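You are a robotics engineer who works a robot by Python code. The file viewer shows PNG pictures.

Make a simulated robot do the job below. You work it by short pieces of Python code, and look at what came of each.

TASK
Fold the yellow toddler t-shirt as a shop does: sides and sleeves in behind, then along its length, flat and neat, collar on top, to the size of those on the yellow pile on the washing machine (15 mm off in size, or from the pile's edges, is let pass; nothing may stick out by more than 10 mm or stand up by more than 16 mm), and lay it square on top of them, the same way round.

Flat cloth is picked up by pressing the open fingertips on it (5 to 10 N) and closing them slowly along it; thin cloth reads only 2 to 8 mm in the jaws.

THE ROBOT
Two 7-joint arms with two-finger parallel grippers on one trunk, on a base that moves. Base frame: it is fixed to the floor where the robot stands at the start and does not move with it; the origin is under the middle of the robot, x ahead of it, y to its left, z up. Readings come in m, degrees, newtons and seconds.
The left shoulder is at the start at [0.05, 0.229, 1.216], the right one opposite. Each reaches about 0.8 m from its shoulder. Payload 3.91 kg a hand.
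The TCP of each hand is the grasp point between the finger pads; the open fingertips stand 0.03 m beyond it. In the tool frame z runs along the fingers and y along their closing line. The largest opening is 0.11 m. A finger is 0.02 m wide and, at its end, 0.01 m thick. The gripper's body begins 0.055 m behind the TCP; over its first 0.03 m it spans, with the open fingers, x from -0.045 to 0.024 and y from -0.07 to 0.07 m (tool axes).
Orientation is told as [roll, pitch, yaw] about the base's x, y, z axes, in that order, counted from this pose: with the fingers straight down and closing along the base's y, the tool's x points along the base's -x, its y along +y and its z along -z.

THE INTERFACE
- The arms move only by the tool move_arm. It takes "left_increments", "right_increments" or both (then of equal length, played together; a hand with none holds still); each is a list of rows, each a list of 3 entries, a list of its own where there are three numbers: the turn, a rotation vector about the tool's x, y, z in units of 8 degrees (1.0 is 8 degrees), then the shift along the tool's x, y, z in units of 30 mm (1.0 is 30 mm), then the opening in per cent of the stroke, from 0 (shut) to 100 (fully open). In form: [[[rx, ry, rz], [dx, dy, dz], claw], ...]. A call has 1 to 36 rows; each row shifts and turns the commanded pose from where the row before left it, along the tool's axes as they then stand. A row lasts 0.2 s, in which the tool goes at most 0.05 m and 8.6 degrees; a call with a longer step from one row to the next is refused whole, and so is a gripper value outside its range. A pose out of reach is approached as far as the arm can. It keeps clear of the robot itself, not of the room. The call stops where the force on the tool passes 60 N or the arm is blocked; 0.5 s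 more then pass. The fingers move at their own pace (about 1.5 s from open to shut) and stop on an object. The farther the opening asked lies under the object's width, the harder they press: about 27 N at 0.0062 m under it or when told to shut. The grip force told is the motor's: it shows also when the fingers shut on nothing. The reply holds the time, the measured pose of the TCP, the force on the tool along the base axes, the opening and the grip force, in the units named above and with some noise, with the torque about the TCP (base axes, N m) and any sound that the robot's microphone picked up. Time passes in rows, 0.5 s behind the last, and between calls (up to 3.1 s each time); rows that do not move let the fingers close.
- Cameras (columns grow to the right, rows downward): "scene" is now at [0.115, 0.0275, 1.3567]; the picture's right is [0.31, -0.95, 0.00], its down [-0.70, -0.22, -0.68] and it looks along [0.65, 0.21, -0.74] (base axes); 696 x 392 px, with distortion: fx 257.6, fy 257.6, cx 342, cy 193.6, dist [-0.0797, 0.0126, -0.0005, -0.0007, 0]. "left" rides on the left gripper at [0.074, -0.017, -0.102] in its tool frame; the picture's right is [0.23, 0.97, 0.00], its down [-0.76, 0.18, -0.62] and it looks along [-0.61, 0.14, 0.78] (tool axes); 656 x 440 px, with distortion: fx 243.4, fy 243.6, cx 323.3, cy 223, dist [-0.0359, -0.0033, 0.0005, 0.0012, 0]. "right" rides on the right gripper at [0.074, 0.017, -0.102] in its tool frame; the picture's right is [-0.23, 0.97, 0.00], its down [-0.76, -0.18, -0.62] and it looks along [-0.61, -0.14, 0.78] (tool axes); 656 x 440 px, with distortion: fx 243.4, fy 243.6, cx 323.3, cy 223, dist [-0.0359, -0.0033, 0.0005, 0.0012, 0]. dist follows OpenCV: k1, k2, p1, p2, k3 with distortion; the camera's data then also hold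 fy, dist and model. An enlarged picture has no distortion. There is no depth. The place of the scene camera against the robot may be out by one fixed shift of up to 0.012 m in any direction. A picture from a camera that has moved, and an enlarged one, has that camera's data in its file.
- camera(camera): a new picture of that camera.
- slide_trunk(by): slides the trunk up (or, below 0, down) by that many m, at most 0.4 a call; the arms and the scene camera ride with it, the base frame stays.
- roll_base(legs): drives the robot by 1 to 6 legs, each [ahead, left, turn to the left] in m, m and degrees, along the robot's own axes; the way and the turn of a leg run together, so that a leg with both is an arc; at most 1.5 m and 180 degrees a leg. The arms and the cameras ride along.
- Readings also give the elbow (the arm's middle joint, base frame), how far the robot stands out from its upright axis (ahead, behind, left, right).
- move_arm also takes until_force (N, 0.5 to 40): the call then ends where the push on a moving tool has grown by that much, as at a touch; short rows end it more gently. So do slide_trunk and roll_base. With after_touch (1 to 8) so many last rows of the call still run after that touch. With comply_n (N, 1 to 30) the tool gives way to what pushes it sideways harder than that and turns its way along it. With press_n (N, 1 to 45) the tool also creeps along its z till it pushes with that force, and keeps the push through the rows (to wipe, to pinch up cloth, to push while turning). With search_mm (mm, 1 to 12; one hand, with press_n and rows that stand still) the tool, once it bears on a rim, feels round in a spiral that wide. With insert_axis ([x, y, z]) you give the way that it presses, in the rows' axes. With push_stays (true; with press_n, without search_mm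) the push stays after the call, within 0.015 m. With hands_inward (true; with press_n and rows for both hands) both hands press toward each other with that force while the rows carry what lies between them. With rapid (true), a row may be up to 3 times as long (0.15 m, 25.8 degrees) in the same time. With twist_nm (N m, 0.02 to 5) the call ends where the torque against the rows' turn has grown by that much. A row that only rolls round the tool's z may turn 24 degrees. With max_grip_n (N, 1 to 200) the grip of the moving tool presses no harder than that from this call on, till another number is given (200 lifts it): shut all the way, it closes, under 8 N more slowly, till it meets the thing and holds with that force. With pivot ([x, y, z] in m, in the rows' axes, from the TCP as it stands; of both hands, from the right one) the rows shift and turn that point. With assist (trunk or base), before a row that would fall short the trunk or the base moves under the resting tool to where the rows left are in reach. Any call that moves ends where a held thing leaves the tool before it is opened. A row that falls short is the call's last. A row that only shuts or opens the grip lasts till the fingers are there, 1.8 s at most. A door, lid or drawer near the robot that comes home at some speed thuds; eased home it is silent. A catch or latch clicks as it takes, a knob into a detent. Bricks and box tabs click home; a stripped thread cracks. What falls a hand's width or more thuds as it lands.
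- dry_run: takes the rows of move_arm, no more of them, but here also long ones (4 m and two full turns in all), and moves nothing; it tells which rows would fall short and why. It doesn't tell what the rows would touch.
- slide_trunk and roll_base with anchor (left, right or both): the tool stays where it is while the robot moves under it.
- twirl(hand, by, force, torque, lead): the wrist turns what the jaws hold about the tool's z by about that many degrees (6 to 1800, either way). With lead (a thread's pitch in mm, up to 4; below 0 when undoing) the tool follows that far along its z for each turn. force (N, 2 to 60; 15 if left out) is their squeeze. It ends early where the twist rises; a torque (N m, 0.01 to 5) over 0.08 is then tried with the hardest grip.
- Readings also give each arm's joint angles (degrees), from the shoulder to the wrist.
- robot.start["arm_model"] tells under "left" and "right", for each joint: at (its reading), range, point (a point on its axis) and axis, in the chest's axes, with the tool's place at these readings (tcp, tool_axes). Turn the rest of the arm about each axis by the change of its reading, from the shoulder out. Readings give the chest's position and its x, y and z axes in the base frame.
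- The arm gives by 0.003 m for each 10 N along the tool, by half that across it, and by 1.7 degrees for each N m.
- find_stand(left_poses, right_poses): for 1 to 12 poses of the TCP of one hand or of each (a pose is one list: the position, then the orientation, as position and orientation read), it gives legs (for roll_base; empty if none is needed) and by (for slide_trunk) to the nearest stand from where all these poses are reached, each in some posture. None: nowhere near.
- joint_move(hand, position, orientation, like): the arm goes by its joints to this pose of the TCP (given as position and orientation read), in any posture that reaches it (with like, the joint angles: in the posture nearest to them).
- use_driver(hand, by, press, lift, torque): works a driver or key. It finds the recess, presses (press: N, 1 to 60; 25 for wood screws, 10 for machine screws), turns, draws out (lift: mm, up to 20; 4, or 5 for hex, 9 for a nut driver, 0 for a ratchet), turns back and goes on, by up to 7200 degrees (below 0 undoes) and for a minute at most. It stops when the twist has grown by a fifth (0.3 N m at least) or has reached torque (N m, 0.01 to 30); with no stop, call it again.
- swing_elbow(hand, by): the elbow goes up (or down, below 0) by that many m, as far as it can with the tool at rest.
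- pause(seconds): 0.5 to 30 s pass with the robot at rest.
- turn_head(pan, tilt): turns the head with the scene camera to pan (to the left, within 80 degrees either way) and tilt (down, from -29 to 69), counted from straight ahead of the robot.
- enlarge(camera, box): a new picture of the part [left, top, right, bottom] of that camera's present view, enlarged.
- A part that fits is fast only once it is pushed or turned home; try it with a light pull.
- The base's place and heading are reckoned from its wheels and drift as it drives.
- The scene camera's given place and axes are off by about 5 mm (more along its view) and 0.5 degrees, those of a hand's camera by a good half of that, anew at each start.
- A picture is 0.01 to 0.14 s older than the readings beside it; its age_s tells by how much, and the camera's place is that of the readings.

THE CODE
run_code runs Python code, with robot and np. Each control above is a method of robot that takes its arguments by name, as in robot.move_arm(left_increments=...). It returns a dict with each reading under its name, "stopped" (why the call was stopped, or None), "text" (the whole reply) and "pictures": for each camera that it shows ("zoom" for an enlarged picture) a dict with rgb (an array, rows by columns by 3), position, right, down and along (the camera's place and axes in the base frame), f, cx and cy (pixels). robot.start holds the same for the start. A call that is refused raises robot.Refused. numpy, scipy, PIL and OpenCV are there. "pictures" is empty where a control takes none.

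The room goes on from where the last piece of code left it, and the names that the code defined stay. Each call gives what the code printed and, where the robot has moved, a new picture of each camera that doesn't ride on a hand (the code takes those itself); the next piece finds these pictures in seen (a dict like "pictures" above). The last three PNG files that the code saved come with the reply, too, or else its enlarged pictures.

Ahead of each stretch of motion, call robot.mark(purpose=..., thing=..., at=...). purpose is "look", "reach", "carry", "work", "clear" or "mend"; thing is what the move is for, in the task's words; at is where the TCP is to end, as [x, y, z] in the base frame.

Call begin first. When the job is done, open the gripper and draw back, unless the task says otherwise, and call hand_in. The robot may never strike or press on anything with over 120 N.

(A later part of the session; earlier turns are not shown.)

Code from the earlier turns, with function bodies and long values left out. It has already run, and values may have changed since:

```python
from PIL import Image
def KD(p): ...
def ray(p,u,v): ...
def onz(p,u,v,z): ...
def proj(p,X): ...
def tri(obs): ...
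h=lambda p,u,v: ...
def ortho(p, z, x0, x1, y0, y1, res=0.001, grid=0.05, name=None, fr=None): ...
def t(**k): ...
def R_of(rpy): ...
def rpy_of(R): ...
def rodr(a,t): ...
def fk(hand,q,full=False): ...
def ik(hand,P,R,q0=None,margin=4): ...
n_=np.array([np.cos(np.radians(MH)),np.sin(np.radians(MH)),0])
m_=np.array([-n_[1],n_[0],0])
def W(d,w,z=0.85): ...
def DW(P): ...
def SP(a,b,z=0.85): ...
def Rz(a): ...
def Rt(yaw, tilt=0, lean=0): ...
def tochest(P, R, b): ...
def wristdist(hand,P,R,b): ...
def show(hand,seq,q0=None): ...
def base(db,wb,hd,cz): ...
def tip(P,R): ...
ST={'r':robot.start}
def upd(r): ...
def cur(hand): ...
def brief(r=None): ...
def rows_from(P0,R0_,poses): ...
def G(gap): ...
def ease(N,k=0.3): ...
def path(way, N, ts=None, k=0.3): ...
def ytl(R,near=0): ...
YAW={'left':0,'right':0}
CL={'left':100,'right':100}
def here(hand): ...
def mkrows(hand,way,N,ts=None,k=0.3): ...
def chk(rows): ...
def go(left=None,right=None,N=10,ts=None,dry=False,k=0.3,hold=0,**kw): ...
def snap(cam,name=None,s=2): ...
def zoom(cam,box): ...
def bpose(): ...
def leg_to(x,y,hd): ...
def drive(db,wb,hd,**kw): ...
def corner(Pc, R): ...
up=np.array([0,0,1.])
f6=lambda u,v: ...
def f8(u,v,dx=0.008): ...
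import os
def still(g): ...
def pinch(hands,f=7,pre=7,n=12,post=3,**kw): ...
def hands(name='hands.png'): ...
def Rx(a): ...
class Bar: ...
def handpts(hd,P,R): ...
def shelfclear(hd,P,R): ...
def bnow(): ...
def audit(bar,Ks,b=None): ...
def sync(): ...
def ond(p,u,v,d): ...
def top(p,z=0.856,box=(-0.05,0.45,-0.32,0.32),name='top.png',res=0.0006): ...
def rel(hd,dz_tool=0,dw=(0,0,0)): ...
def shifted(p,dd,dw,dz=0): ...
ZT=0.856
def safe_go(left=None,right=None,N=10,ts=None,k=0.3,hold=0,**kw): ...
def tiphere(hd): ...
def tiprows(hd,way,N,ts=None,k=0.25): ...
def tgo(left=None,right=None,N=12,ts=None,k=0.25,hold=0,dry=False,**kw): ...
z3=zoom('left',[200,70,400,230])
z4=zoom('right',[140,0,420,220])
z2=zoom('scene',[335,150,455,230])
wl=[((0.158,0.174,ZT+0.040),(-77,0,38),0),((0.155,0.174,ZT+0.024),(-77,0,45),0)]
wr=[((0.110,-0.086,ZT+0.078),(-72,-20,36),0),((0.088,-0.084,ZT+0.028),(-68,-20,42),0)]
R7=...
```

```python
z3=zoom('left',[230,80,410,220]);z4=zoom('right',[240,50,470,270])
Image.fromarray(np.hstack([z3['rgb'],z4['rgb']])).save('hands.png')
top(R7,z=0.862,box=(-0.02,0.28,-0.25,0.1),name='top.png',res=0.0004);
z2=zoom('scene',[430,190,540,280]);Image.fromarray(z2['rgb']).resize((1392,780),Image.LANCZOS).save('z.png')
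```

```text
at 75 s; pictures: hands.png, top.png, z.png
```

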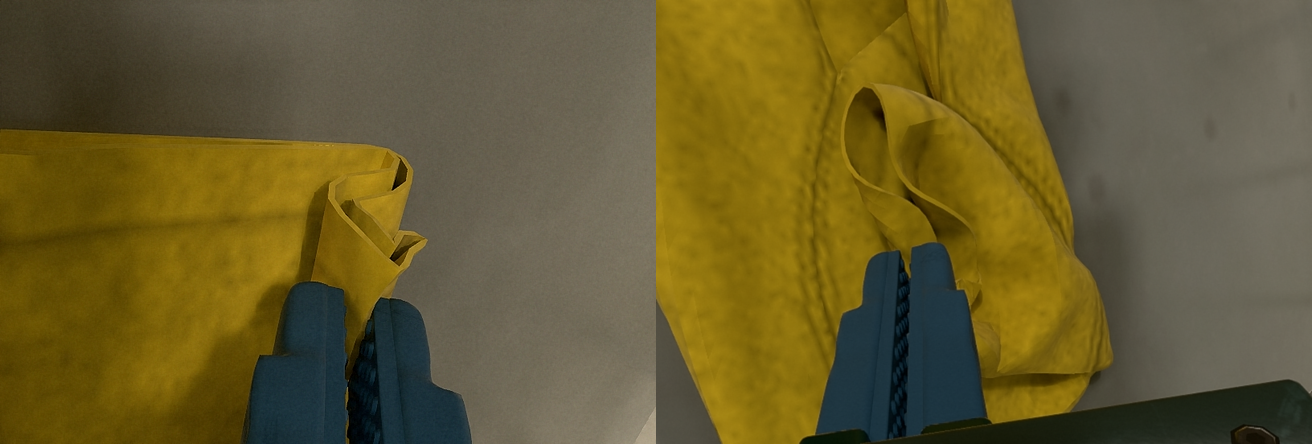

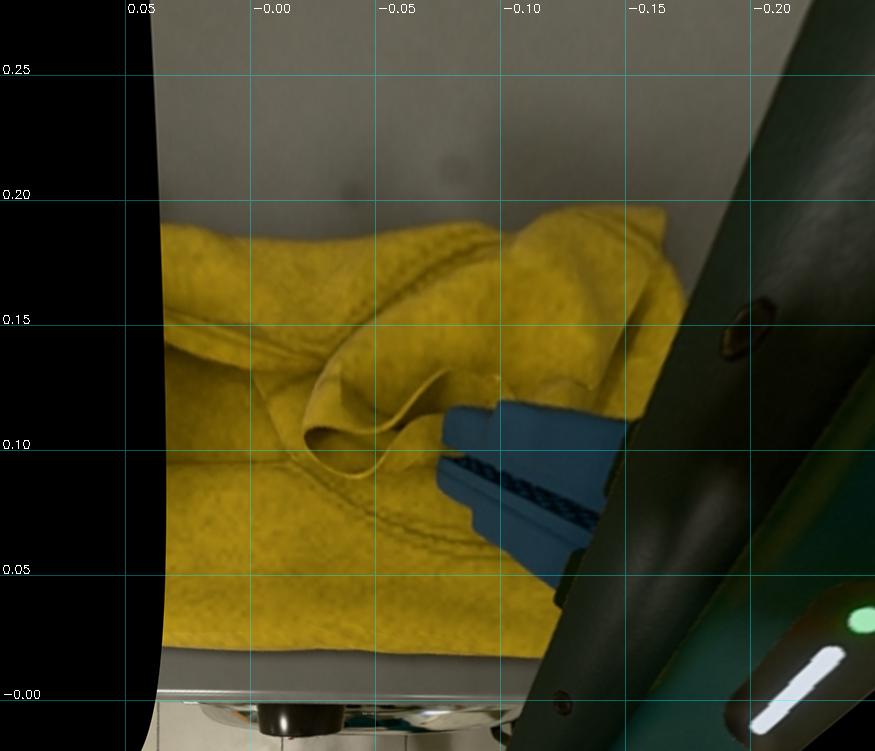

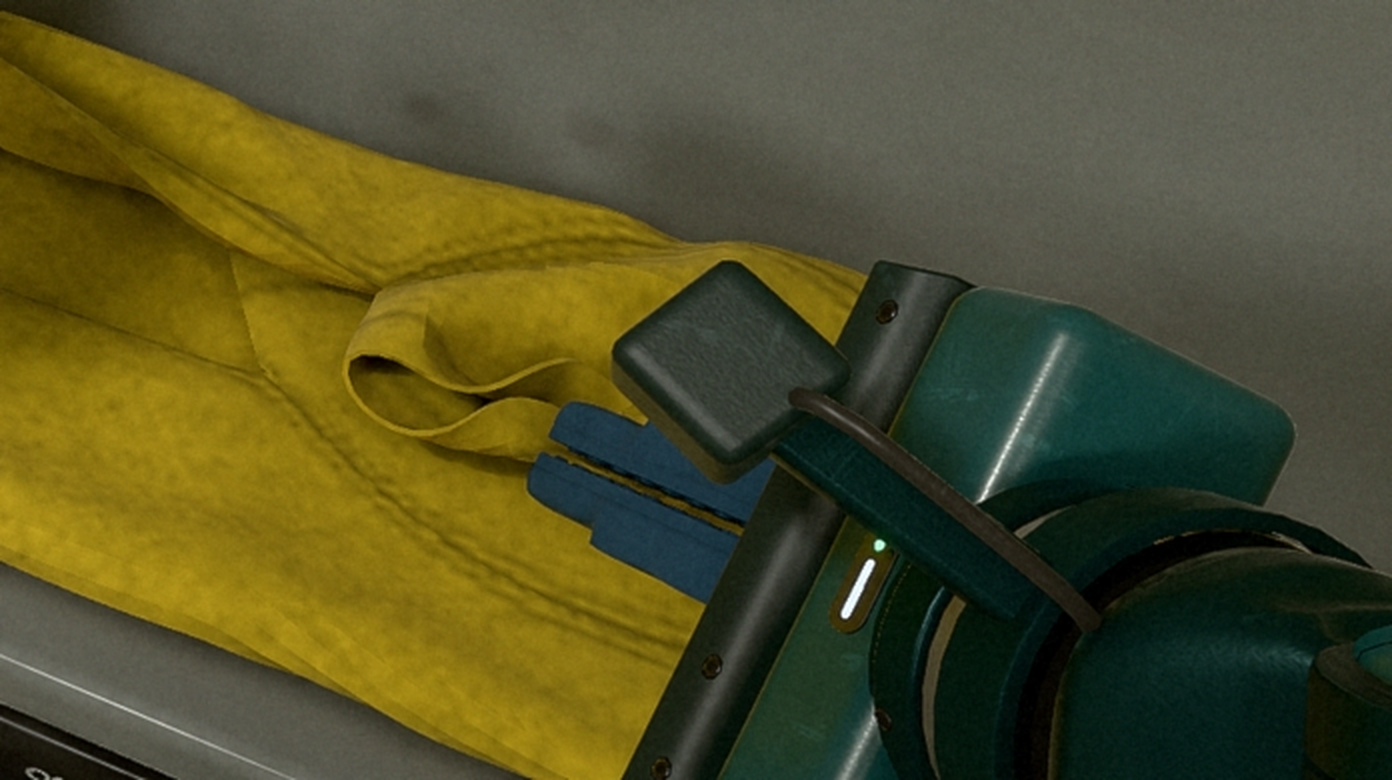

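```python
wr=[((0.066,-0.066,ZT+0.026),(-64,-20,36),0)]
robot.mark(purpose='work',thing='yellow toddler t-shirt',at=W(0.05,-0.075,ZT+0.05).tolist())
if tgo(None,wr,N=6):
    R7=snap('right')
    top(R7,z=0.862,box=(-0.02,0.28,-0.25,0.1),name='top2.png',res=0.0004);
    z=zoom('scene',[290,110,560,320]);top(z,z=0.86);
```

```text
t 77.0 stopped None base [0.1227, -0.0073, 21.0] chest z 1.1635
  left [0.5722 0.2802 0.9014] dw [0.1337 0.1736] rpy [45.2, 0.2, -77.0] F [0.0, -0.1, 0.3] gap 0.0039 gf 19.3 q [86.7, 35.6, -110.7, 111.3, 29.8, -62.2, 0.8]
  right [0.5479 0.0166 0.9046] dw [ 0.0507 -0.0778] rpy [35.9, 19.9, -64.1] F [0.6, -0.5, 0.9] gap 0.002 gf 26.9 q [91.2, 53.9, -118.6, 134.1, -151.3, 51.5, 16.7]
at 77 s; pictures: scene, top2.png, top.png
```

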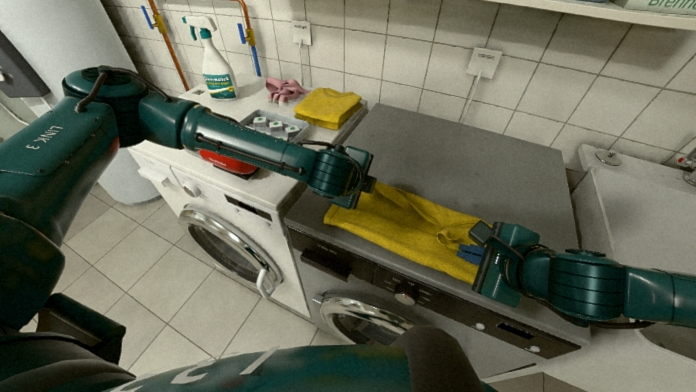

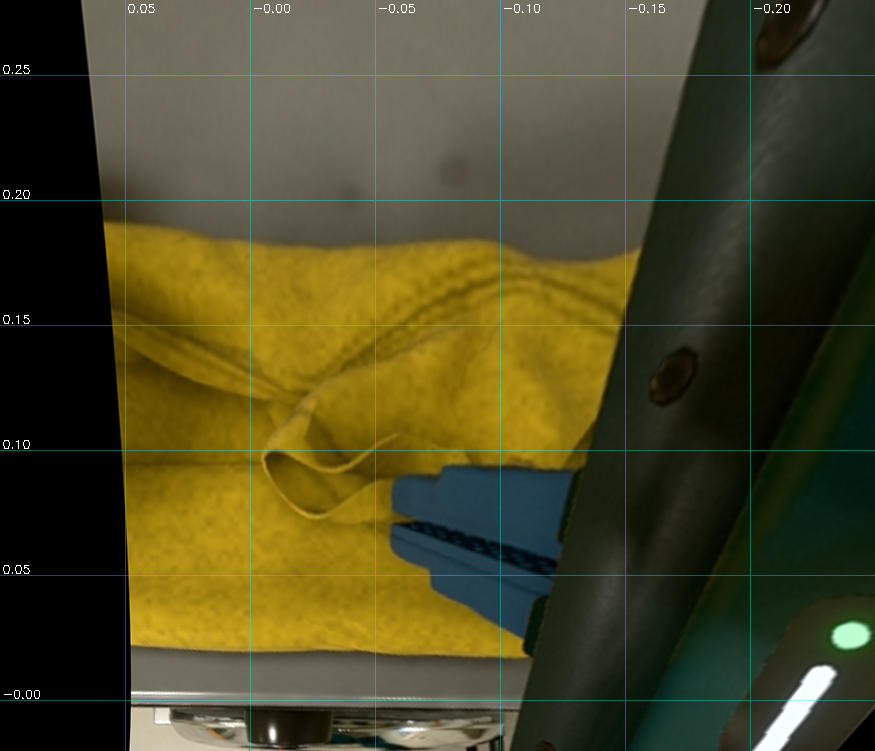

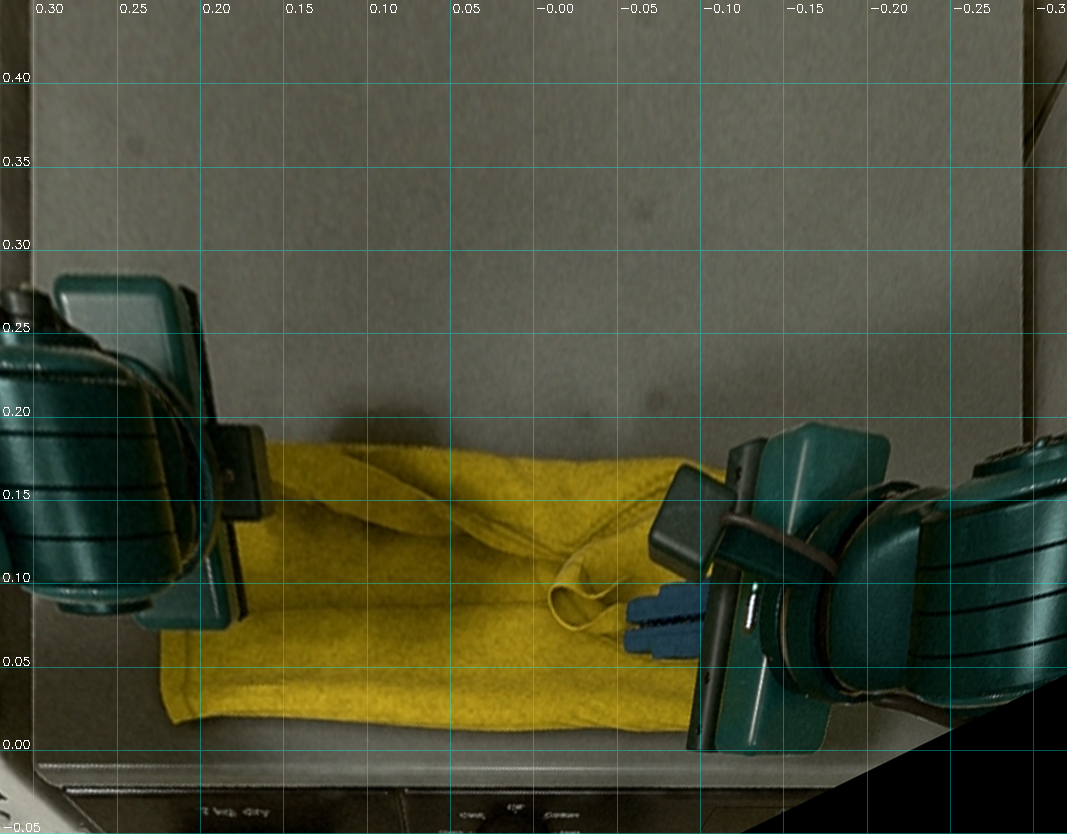

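```python
robot.mark(purpose='clear',thing='yellow toddler t-shirt',at=W(0.10,0.174,ZT+0.06).tolist())
r=upd(robot.move_arm(left_increments=[still(G(.024))],right_increments=[still(G(.024))]));CL['left']=CL['right']=G(.024);brief()
z3=zoom('left',[200,70,440,240]);z4=zoom('right',[210,50,470,250])
Image.fromarray(np.hstack([z3['rgb'],z4['rgb']])).save('hands.png')
z=zoom('scene',[310,150,530,300]);Image.fromarray(z['rgb']).resize((1392,780),Image.LANCZOS).save('z.png')
```

```text
t 78.1 stopped None base [0.1227, -0.0073, 21.0] chest z 1.1635
  left [0.5722 0.2802 0.9014] dw [0.1337 0.1736] rpy [45.2, 0.2, -77.0] F [0.0, 0.0, 0.3] gap 0.0239 gf 0.0 q [86.7, 35.6, -110.7, 111.3, 29.8, -62.2, 0.8]
  right [0.5481 0.0166 0.9046] dw [ 0.0509 -0.0778] rpy [35.9, 20.0, -64.1] F [0.7, -0.9, 0.8] gap 0.0239 gf 0.0 q [91.2, 53.9, -118.6, 134.0, -151.3, 51.5, 16.7]
at 79 s; pictures: scene, hands.png, z.png
```

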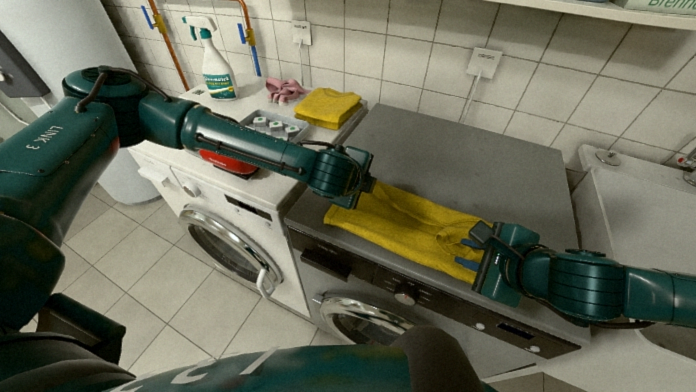

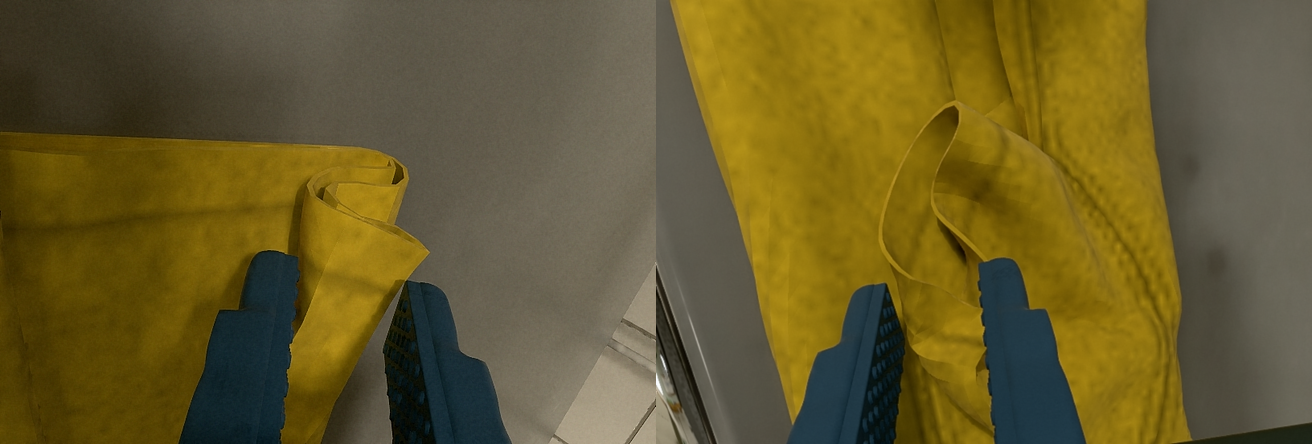

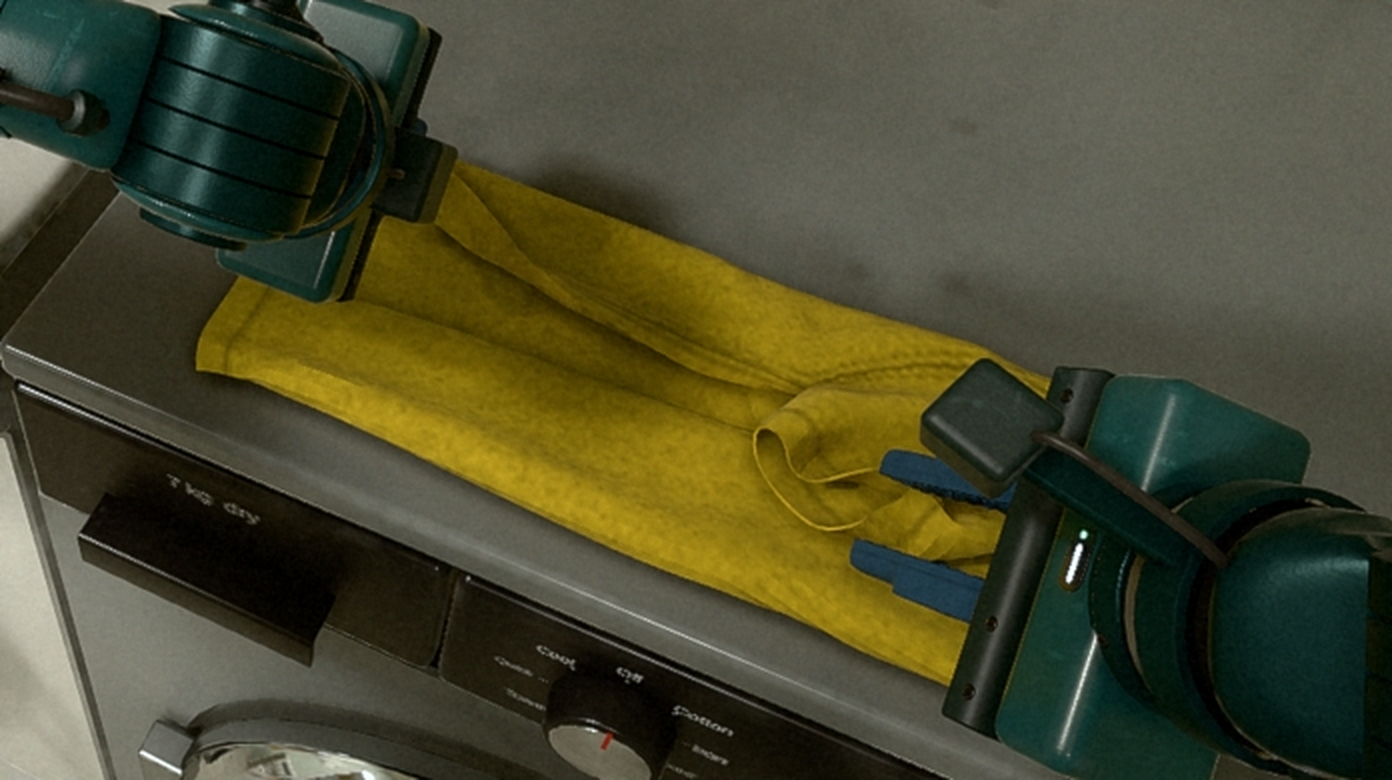

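```python
def onw(p,u,v,w):
    o,r=ray(p,u,v);t=(w-DW(o)[1])/(r@m_);X=o+r*t;return np.r_[DW(X),X[2]-ZT]
def dwz(X): return np.r_[DW(X),X[2]-ZT]
print('base',dwz(onz(z3,300,145,0.855)),dwz(onz(z3,385,150,0.856)))
for w in(0.199,0.196,0.193):
    print(w,[onw(z3,u,v,w).round(3) for u,v in((408,175),(305,187),(340,212),(428,252))])
print('far finger tip',onw(z3,407,283,0.1836),'near',onw(z3,296,258,0.1836))
for nm,a,b in(('cuff inner corner',(955-656,102),(765,428)),):
    X,e=tri([(z4,*a),h(shifted(z,0.003,-0.009),*b)]);print(nm,dwz(X),e)
```

```text
base [ 0.1572  0.2025 -0.001 ] [0.1886 0.2001 0.    ]
0.199 [array([0.183, 0.199, 0.013]), array([0.147, 0.199, 0.013]), array([0.145, 0.199, 0.025]), array([0.151, 0.199, 0.045])]
0.196 [array([0.192, 0.196, 0.008]), array([0.153, 0.196, 0.007]), array([0.152, 0.196, 0.02 ]), array([0.157, 0.196, 0.042])]
0.193 [array([0.2  , 0.193, 0.002]), array([0.159, 0.193, 0.001]), array([0.158, 0.193, 0.015]), array([0.163, 0.193, 0.038])]
far finger tip [0.1636 0.1836 0.0352] near [0.1454 0.1836 0.0158]
cuff inner corner [ 0.0751 -0.0162  0.0344] [0.0022, 0.0022]
at 79 s; pictures: none, as the robot has not moved
```

```python
wl=[((0.165,0.174,ZT+0.024),(-77,0,22),G(.036)),((0.158,0.174,ZT+0.019),(-77,0,0),G(.036)),((0.122,0.174,ZT+0.016),(-77,0,-10),G(.036)),((0.085,0.174,ZT+0.016),(-77,0,-10),G(.036)),((0.075,0.18,ZT+0.045),(-77,0,-6),G(.036))]
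wr=[((0.078,-0.066,ZT+0.028),(-72,-20,18),G(.036)),((0.074,-0.062,ZT+0.022),(-80,-20,0),G(.036)),((0.048,-0.052,ZT+0.020),(-84,-20,-8),G(.036)),((0.018,-0.042,ZT+0.019),(-86,-20,-10),G(.036)),((0.010,-0.045,ZT+0.05),(-86,-20,-6),G(.036))]
robot.mark(purpose='work',thing='yellow toddler t-shirt',at=W(0.075,0.18,ZT+0.075).tolist())
if tgo(wl,wr,N=22,ts=[0,0.2,0.4,0.62,0.84,1],k=0.15):
    L8,R8=hands()
    z=zoom('scene',[310,150,530,300]);Image.fromarray(z['rgb']).resize((1392,780),Image.LANCZOS).save('z.png')
```

```text
t 83.3 stopped None base [0.1227, -0.0073, 21.0] chest z 1.1641
  left [0.5164 0.2741 0.9306] dw [0.0779 0.1802] rpy [-5.8, -0.3, -77.0] F [-0.1, -0.3, 0.1] gap 0.0349 gf 0.2 q [93.5, 29.8, -102.9, 91.7, 97.7, -82.1, -37.7]
  right [0.5041 0.0293 0.934 ] dw [ 0.0109 -0.0556] rpy [-6.0, 20.1, -85.8] F [0.5, 0.3, -0.1] gap 0.035 gf 0.0 q [104.5, 45.9, -117.5, 122.7, -83.4, 50.4, -3.1]
at 83 s; pictures: scene, hands.png, z.png
```

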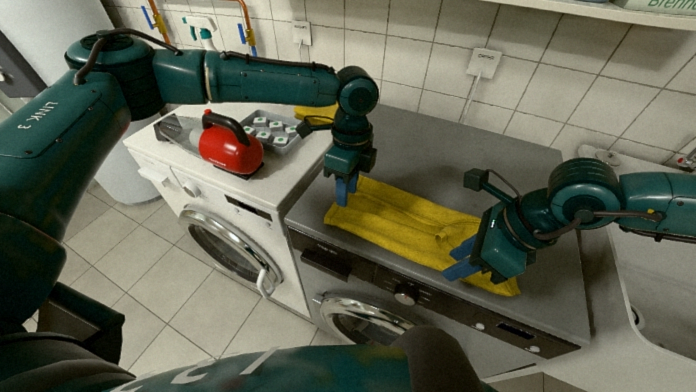

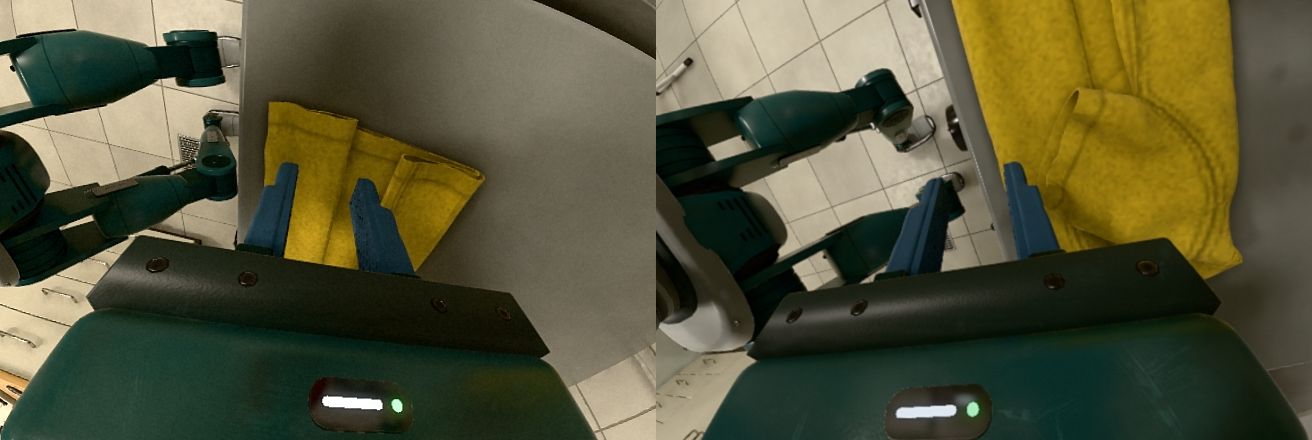

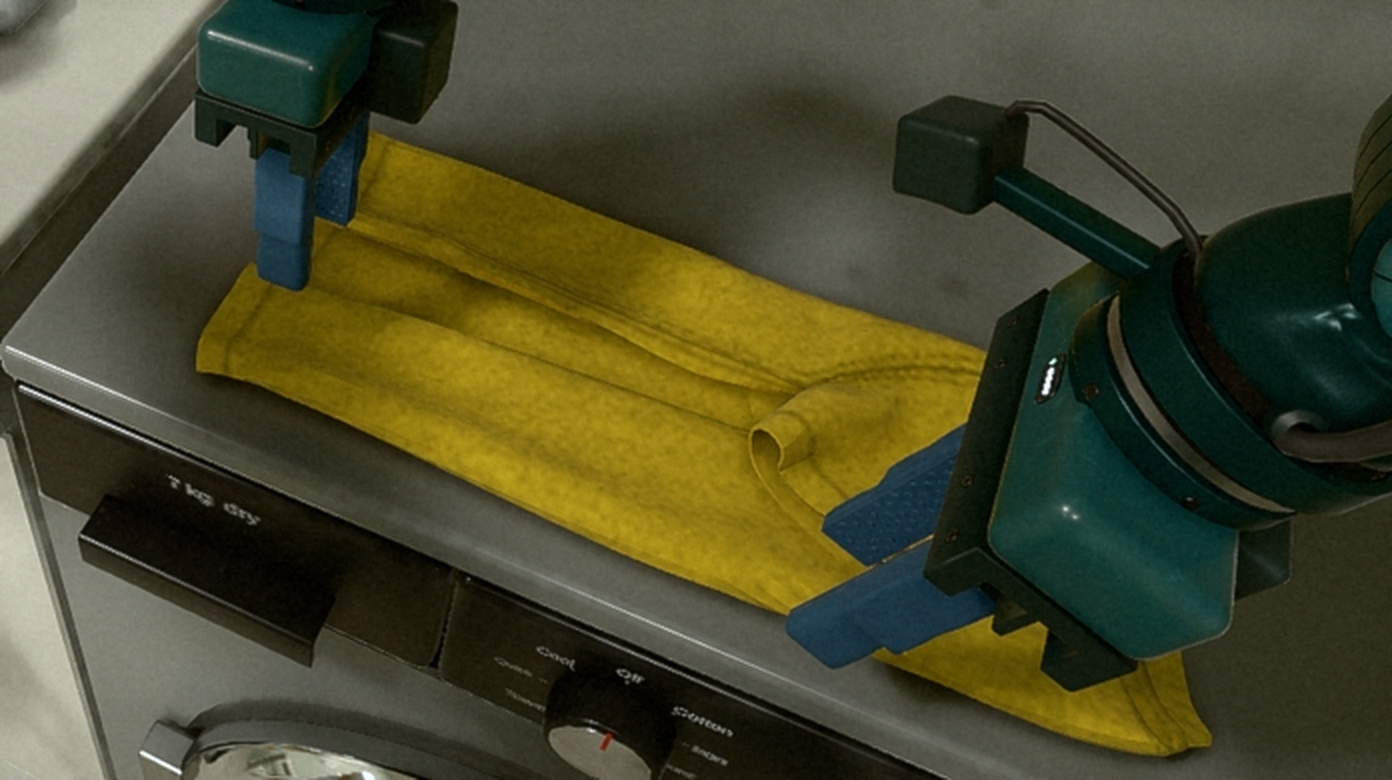

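```python
top(L8,z=0.859,box=(-0.02,0.25,0.05,0.27),name='a.png',res=0.0004);top(R8,z=0.861,box=(-0.02,0.25,-0.22,0.1),name='b.png',res=0.0004)
Image.fromarray(np.hstack([np.array(Image.open('a.png')),np.array(Image.open('b.png'))])).save('top.png');os.remove('a.png');os.remove('b.png')
top(z,z=0.86,box=(-0.03,0.25,-0.25,0.27),name='top2.png',res=0.0004);
z3=zoom('left',[330,110,510,250]);z4=zoom('right',[360,50,620,290])
Image.fromarray(np.hstack([z3['rgb'],z4['rgb']])).save('hands.png')
```

```text
at 83 s; pictures: top.png, top2.png, hands.png
```

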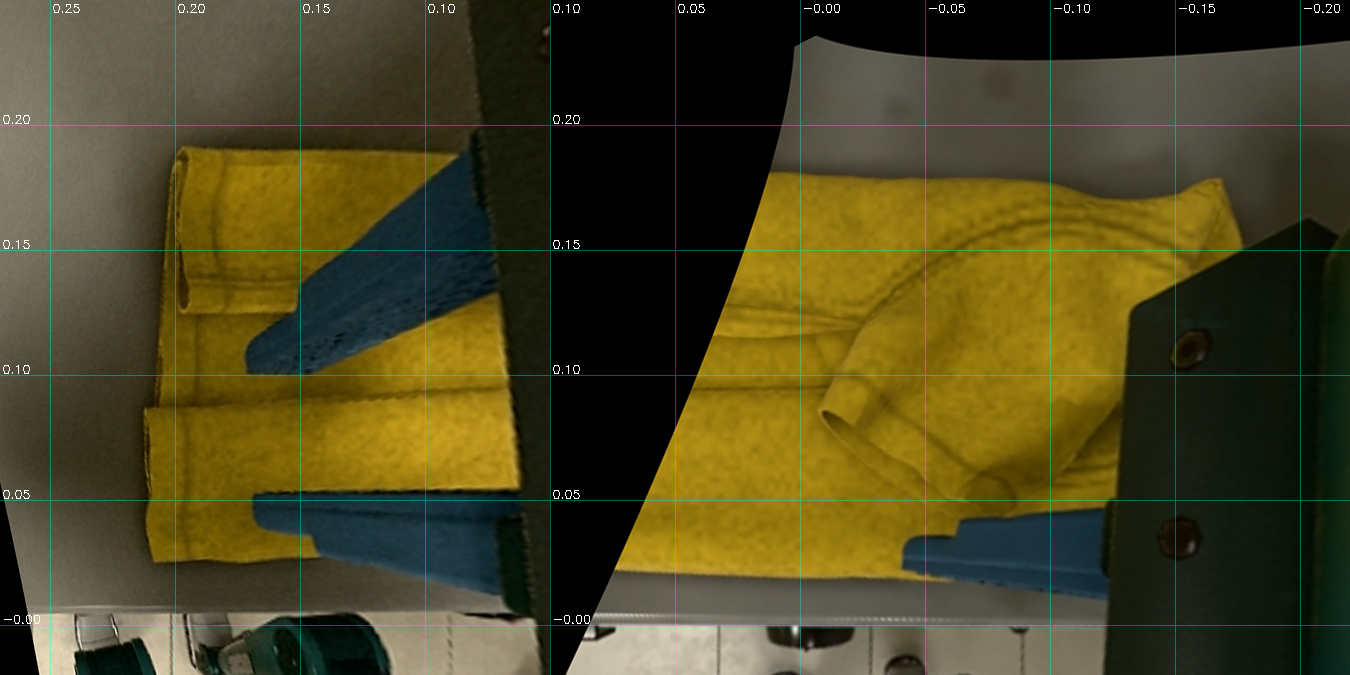

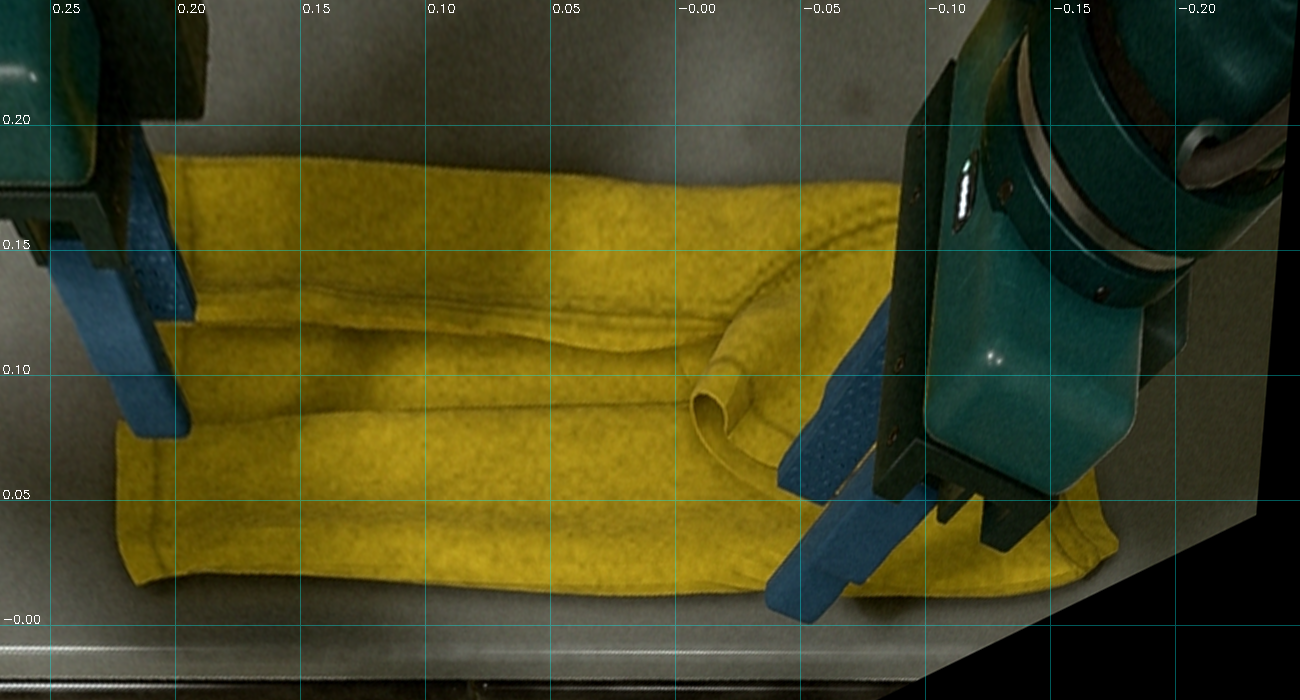

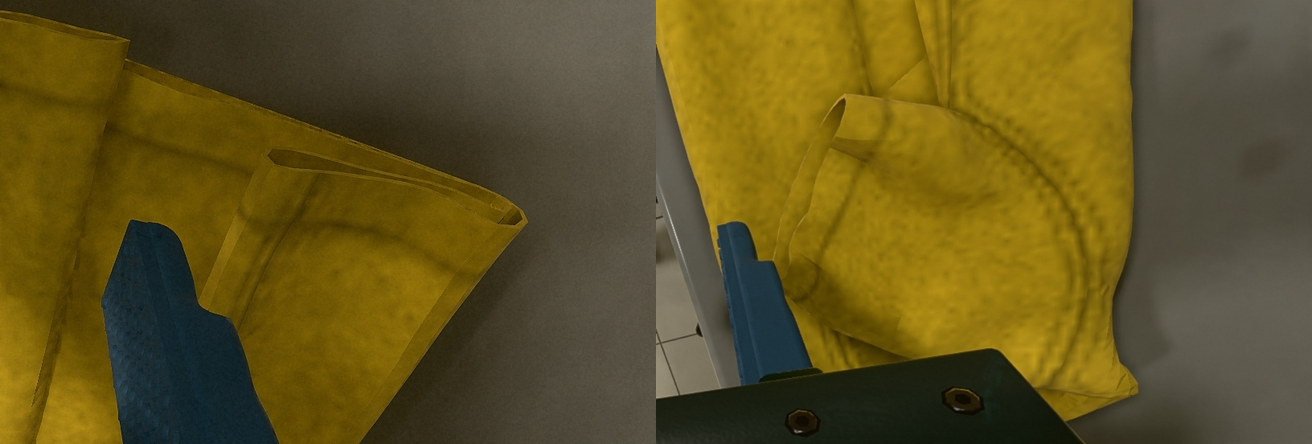

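```python
X,e=tri([(z4,845-656,95),h(shifted(z,0.003,-0.009),765,428)]);print('cuff corner',dwz(X),e)
def seq(hd,items,q=None,sub=4):
    q=np.array(ST['r'][hd+'_joint angles'] if q is None else q,float);prev=None
    for nm,T,o,b in items:
        v=np.r_[T,o,b]
        for s_ in (np.linspace(0,1,sub+1)[1:] if prev is not None else [1]):
            u=v if prev is None else prev+(v-prev)*s_
            R=Rt(*u[3:6]);P=W(*u[:3])-0.03*R[:,2];bb=base(*u[6:]);p,r_=tochest(P,R,bb);q,e=ik(hd,p,r_,q)
        prev=v;print('%-7s'%nm,hd[0],q.round(0),'e%.0f'%e,'wd %.3f'%wristdist(hd,P,R,bb))
bA=(-0.369,-0.005,8,1.164);bB=(-0.369,-0.005,-4,1.164);bC=(-0.372,0.425,0,1.164)
seq('right',[('pat',(0.075,-0.02,0.87),(-100,0,0),bA),('hem',(0.162,0.172,0.86),(-167,-4,0),bA),('apex',(0.162,0.02,1.0),(-167,-4,0),bA),('end',(0.155,-0.19,0.87),(-167,-4,0),bB),
 ('pick',(0.155,0.02,0.86),(-167,5,0),bB),('lift',(0.16,0.02,1.1),(-210,5,0),bB),('turn',(0.2,0.365,1.1),(-257,-8,-40),bC),('hang',(0.48,0.365,1.08),(-257,-12,-80),bC),('lay',(0.375,0.365,0.9),(-257,-12,-42),bC)])
seq('left',[('hem',(0.05,0.18,0.86),(13,15,0),bA),('apex',(0.05,0.02,1.0),(13,15,0),bA),('end',(0.045,-0.19,0.87),(13,15,0),bB),
 ('pick',(0.045,0.02,0.86),(13,12,0),bB),('lift',(0.08,0.1,1.1),(-30,12,0),bB),('turn',(0.2,0.485,1.1),(-77,12,40),bC),('hang',(0.48,0.485,1.08),(-77,12,80),bC),('lay',(0.375,0.485,0.9),(-77,12,42),bC)])
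print(Rt(-257,-12,-80)[:,2]@np.array([n_,m_,up]).T,Rt(-77,12,80)[:,2]@np.array([n_,m_,up]).T)
```

```text
cuff corner [ 0.0801 -0.0139  0.0276] [0.004, 0.004]
pat     r [ 103.   22. -120.  100.  -81.   63.   14.] e0 wd 0.423
hem     r [  89.  -19. -116.   35.  -72.   73.   60.] e0 wd 0.594
apex    r [ 112.   14. -113.   77.  -69.   77.   66.] e0 wd 0.502
end     r [ 101.   27. -120.   83.  -80.   63.   49.] e0 wd 0.483
pick    r [  86.   -8. -103.   46.  -81.   82.   50.] e0 wd 0.577
lift    r [109.  -8. -93.  41. -68. 100.  90.] e0 wd 0.585
turn    r [ 117.   19. -105.   96. -106.   78.  165.] e0 wd 0.439
hang    r [  86.  -13. -101.    7. -157.   23.  157.] e2 wd 0.613
lay     r [  81.   -3.  -95.   34. -131.   56.  139.] e0 wd 0.595
hem     l [  90.   39. -107.  115.   67.  -70.   74.] e0 wd 0.360
apex    l [102.  12. -93. 104.  86. -85.  85.] e0 wd 0.406
end     l [  88.  -14. -103.   75.   76.  -79.   96.] e0 wd 0.509
pick    l [  91.   24. -108.  112.   72.  -74.   97.] e0 wd 0.373
lift    l [112.  43. -88. 108. 105. -90.  27.] e0 wd 0.391
turn    l [109.  31. -95. 102.  71. -70.  -9.] e0 wd 0.416
hang    l [  88.   -7. -105.   18.   23.  -22.    5.] e0 wd 0.609
lay     l [  84.    9. -101.   47.   67.  -39.  -32.] e0 wd 0.576
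[ 0.9848 -0.0361 -0.1699] [ 0.9848 -0.0361 -0.1699]
at 83 s; pictures: none, as the robot has not moved
```

```python
wl=[((0.062,0.18,ZT+0.052),(-30,6,-3),G(.04)),((0.052,0.18,ZT+0.045),(13,15,0),G(.04))]
wr=[((0.055,-0.032,ZT+0.056),(-98,-8,-2),G(.014)),((0.079,-0.021,ZT+0.036),(-110,0,0),G(.006))]
robot.mark(purpose='reach',thing='yellow toddler t-shirt',at=W(0.079,-0.021,ZT+0.066).tolist())
if tgo(wl,wr,N=15,ts=[0,0.55,1],k=0.2):
    robot.mark(purpose='work',thing='yellow toddler t-shirt',at=W(0.077,-0.018,ZT+0.035).tolist())
    tgo(None,[((0.076,-0.018,ZT-0.002),(-110,0,0),G(.006))],N=6,until_force=4)
    L8,R8=hands()
    top(L8,z=0.859,box=(-0.02,0.25,0.05,0.27),name='top.png',res=0.0004);
```

```text
t 86.8 stopped None base [0.1227, -0.0073, 21.0] chest z 1.1645
  left [0.4843 0.2656 0.9297] dw [0.0447 0.1791] rpy [0.2, -15.1, 13.1] F [-0.4, -0.4, 0.6] gap 0.0409 gf 0.1 q [96.5, 38.9, -107.4, 116.7, 73.6, -71.1, 73.4]
  right [0.5631 0.0777 0.9223] dw [ 0.0793 -0.0217] rpy [0.2, -0.1, -110.4] F [0.0, 0.2, 0.0] gap 0.0059 gf 0.1 q [106.0, 22.7, -119.7, 100.5, -78.7, 65.2, 23.0]
t 89.0 stopped stopped in row 6 (right hand): the force on the tool changed by as much as was asked; the commanded pose now lies on the row's line, as far along as the tool got base [0.1227, -0.0073, 21.0] chest z 1.1645
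  left [0.4841 0.2658 0.9296] dw [0.0446 0.1794] rpy [0.2, -15.1, 13.0] F [-0.1, -0.2, 0.3] gap 0.0409 gf 0.1 q [96.5, 38.9, -107.5, 116.7, 73.5, -71.1, 73.4]
  right [0.5594 0.0801 0.8915] dw [ 0.0762 -0.0185] rpy [0.2, 0.1, -110.0] F [0.8, 0.1, 2.7] gap 0.006 gf 0.4 q [102.5, 21.4, -121.1, 99.5, -81.9, 62.4, 24.1]
at 89 s; pictures: scene, hands.png, top.png
```

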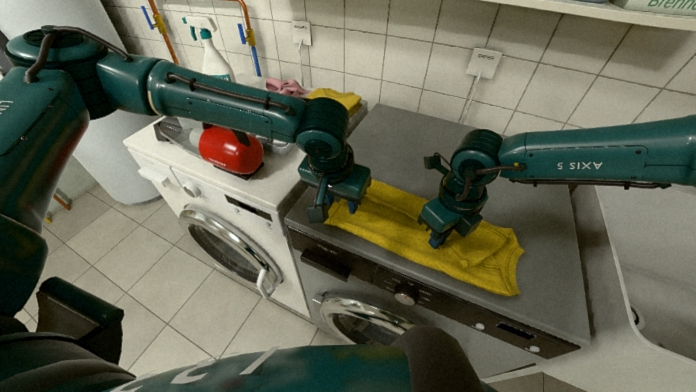

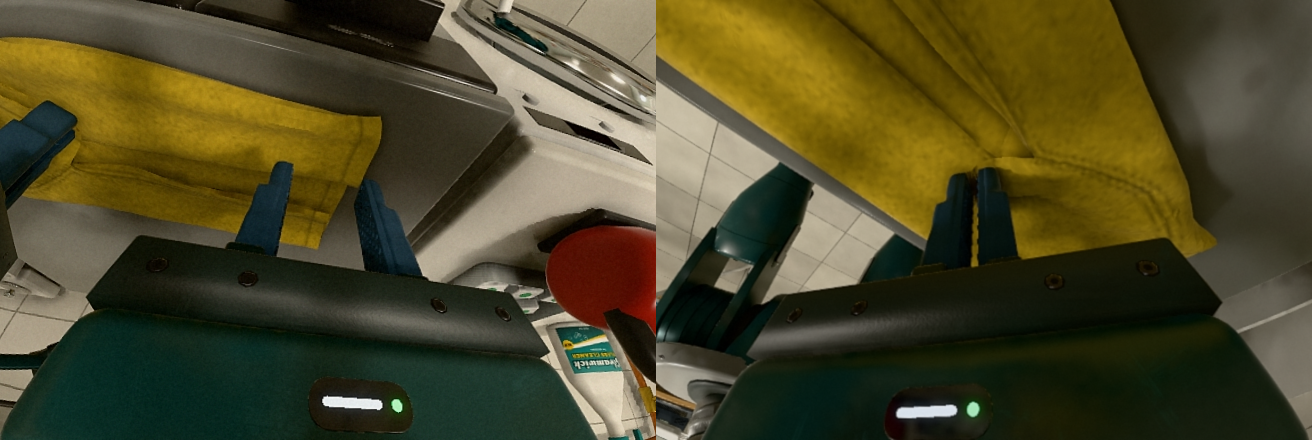

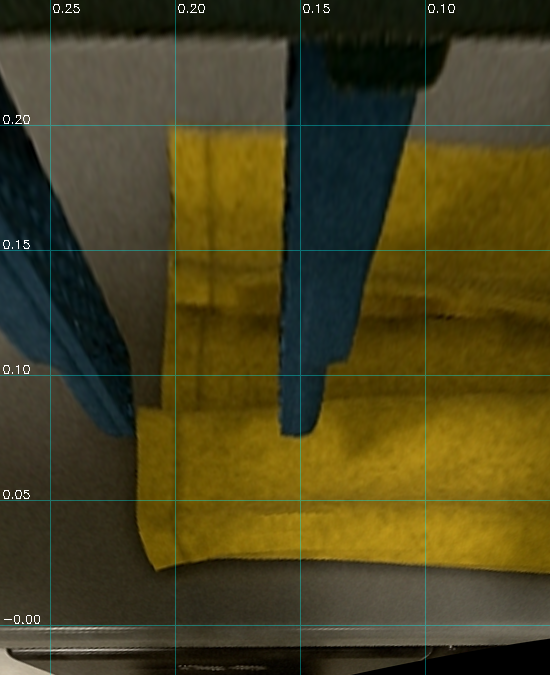

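```python
wr=[((0.085,-0.008,ZT+0.035),(-114,0,0),G(.01)),((0.140,0.085,ZT+0.055),(-152,-3,0),G(.03)),((0.162,0.170,ZT+0.04),(-167,-4,0),G(.04))]
robot.mark(purpose='reach',thing='yellow toddler t-shirt',at=W(0.162,0.172,ZT+0.035).tolist())
if tgo(None,wr,N=14,k=0.2):
    L8,R8=hands()
    top(R8,z=0.859,box=(-0.02,0.25,-0.05,0.27),name='top2.png',res=0.0004);
    z=zoom('scene',[310,150,530,300]);top(z,z=0.86,box=(-0.03,0.25,-0.25,0.27),name='top.png',res=0.0004);
```

```text
t 92.2 stopped None base [0.1227, -0.0073, 21.0] chest z 1.1645
  left [0.4842 0.2658 0.9296] dw [0.0447 0.1793] rpy [0.2, -15.1, 13.0] F [0.0, -0.3, 0.3] gap 0.0409 gf 0.1 q [96.5, 38.9, -107.5, 116.7, 73.5, -71.1, 73.4]
  right [0.5981 0.2826 0.9253] dw [0.1594 0.1701] rpy [-0.2, 3.9, -166.8] F [0.3, 0.0, -0.2] gap 0.0393 gf 0.1 q [94.2, -16.6, -115.7, 39.8, -69.6, 74.4, 61.5]
at 92 s; pictures: scene, hands.png, top2.png, top.png
```

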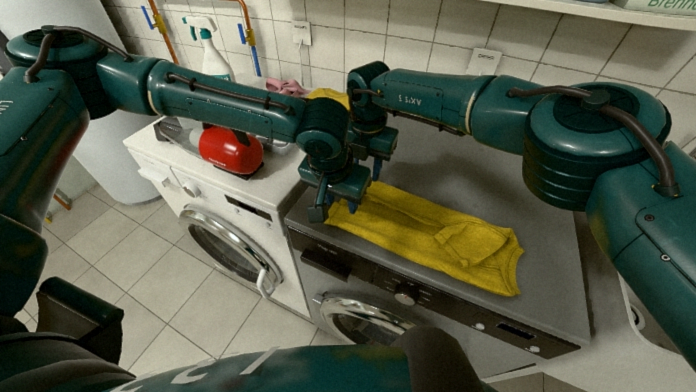

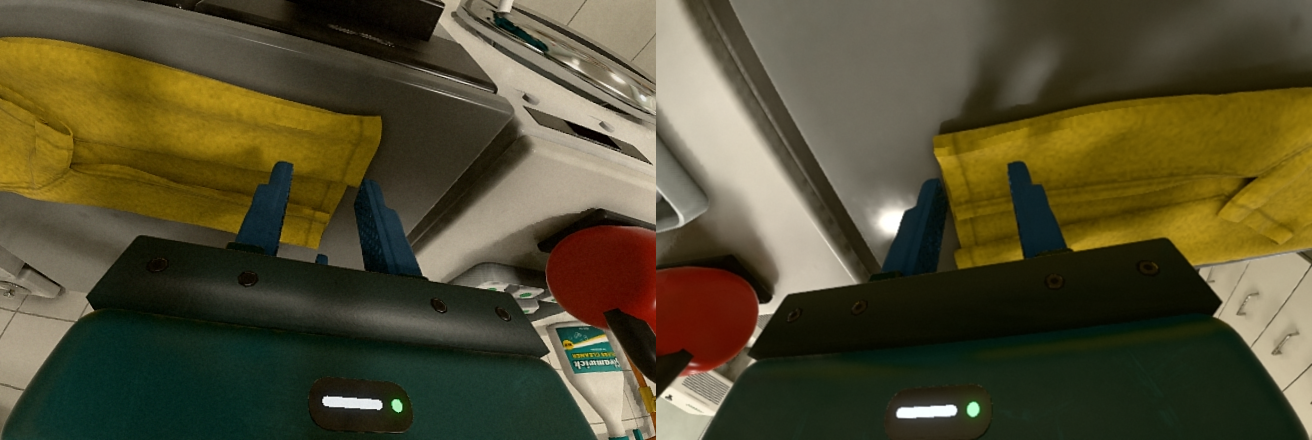

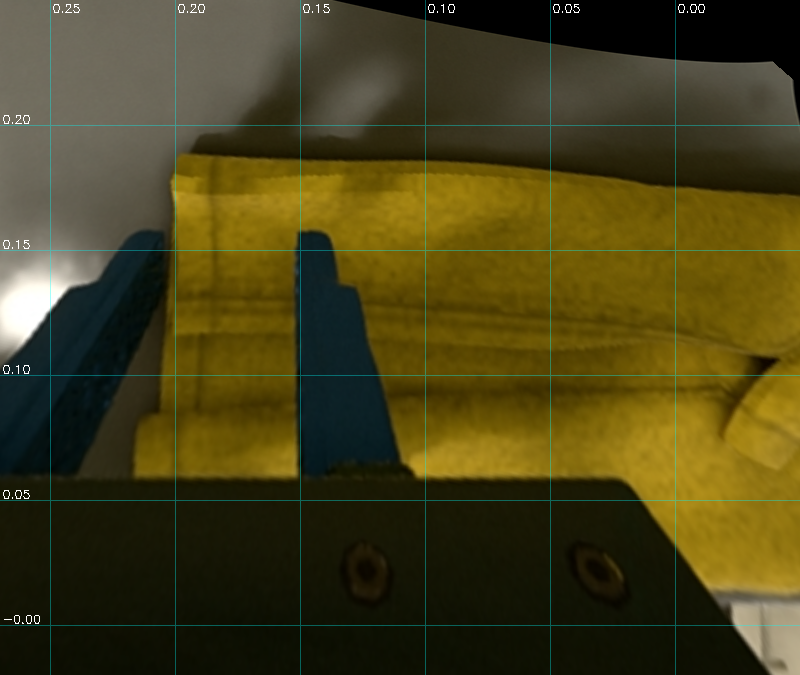

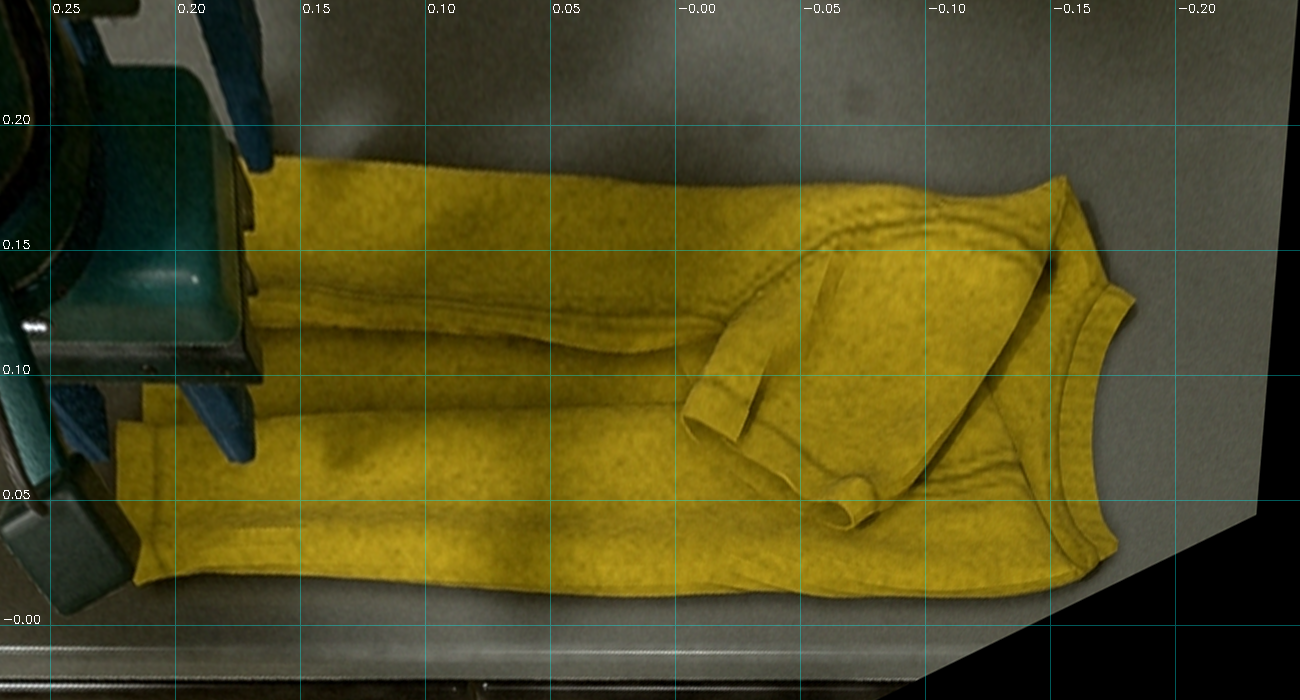

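```python
robot.mark(purpose='reach',thing='yellow toddler t-shirt',at=W(0.160,0.173,ZT+0.033).tolist())
r=tgo([((0.054,0.180,ZT+0.018),(13,15,0),G(.04)),((0.054,0.180,ZT+0.002),(13,15,0),G(.04))],[((0.160,0.173,ZT+0.016),(-167,-4,0),G(.04)),((0.160,0.173,ZT+0.000),(-167,-4,0),G(.04))],N=8,ts=[0,0.55,1],until_force=2.5)
if r:
    hands('before.png')
    robot.mark(purpose='work',thing='yellow toddler t-shirt',at=W(0.160,0.173,ZT+0.031).tolist())
    r=pinch(['left','right'],f=8,pre=5,n=11,post=2)
    L9,R9=hands()
    z=zoom('scene',[310,150,530,300]);top(z,z=0.86,box=(-0.03,0.25,-0.25,0.27),name='top.png',res=0.0004);
```

```text
t 94.7 stopped stopped in row 8 (right hand): the force on the tool changed by as much as was asked; the commanded pose now lies on the row's line, as far along as the tool got base [0.1227, -0.0073, 21.0] chest z 1.1644
  left [0.4854 0.266  0.8897] dw [0.0459 0.1793] rpy [0.3, -15.1, 13.0] F [-0.1, 0.0, 0.6] gap 0.0389 gf 0.1 q [91.6, 37.8, -109.5, 114.6, 67.9, -68.2, 74.6]
  right [0.596  0.2852 0.89  ] dw [0.158  0.1731] rpy [-0.2, 3.9, -166.8] F [0.1, 0.2, 1.2] gap 0.0393 gf 0.1 q [89.8, -18.4, -117.2, 36.3, -71.1, 72.0, 60.6]
t 101.2 stopped None base [0.1227, -0.0073, 21.0] chest z 1.1643
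  left [0.4879 0.2669 0.8875] dw [0.0485 0.1796] rpy [-0.4, -15.4, 13.0] F [0.2, -0.8, 7.4] gap 0.0053 gf 26.6 q [90.7, 38.1, -109.1, 113.9, 67.5, -67.4, 73.8]
  right [0.5969 0.2848 0.8888] dw [0.1588 0.1725] rpy [0.0, 4.3, -166.9] F [-0.4, -0.5, 9.1] gap 0.0046 gf 26.9 q [89.3, -18.8, -117.4, 35.4, -71.4, 72.0, 60.4]
at 101 s; pictures: scene, before.png, hands.png, top.png
```

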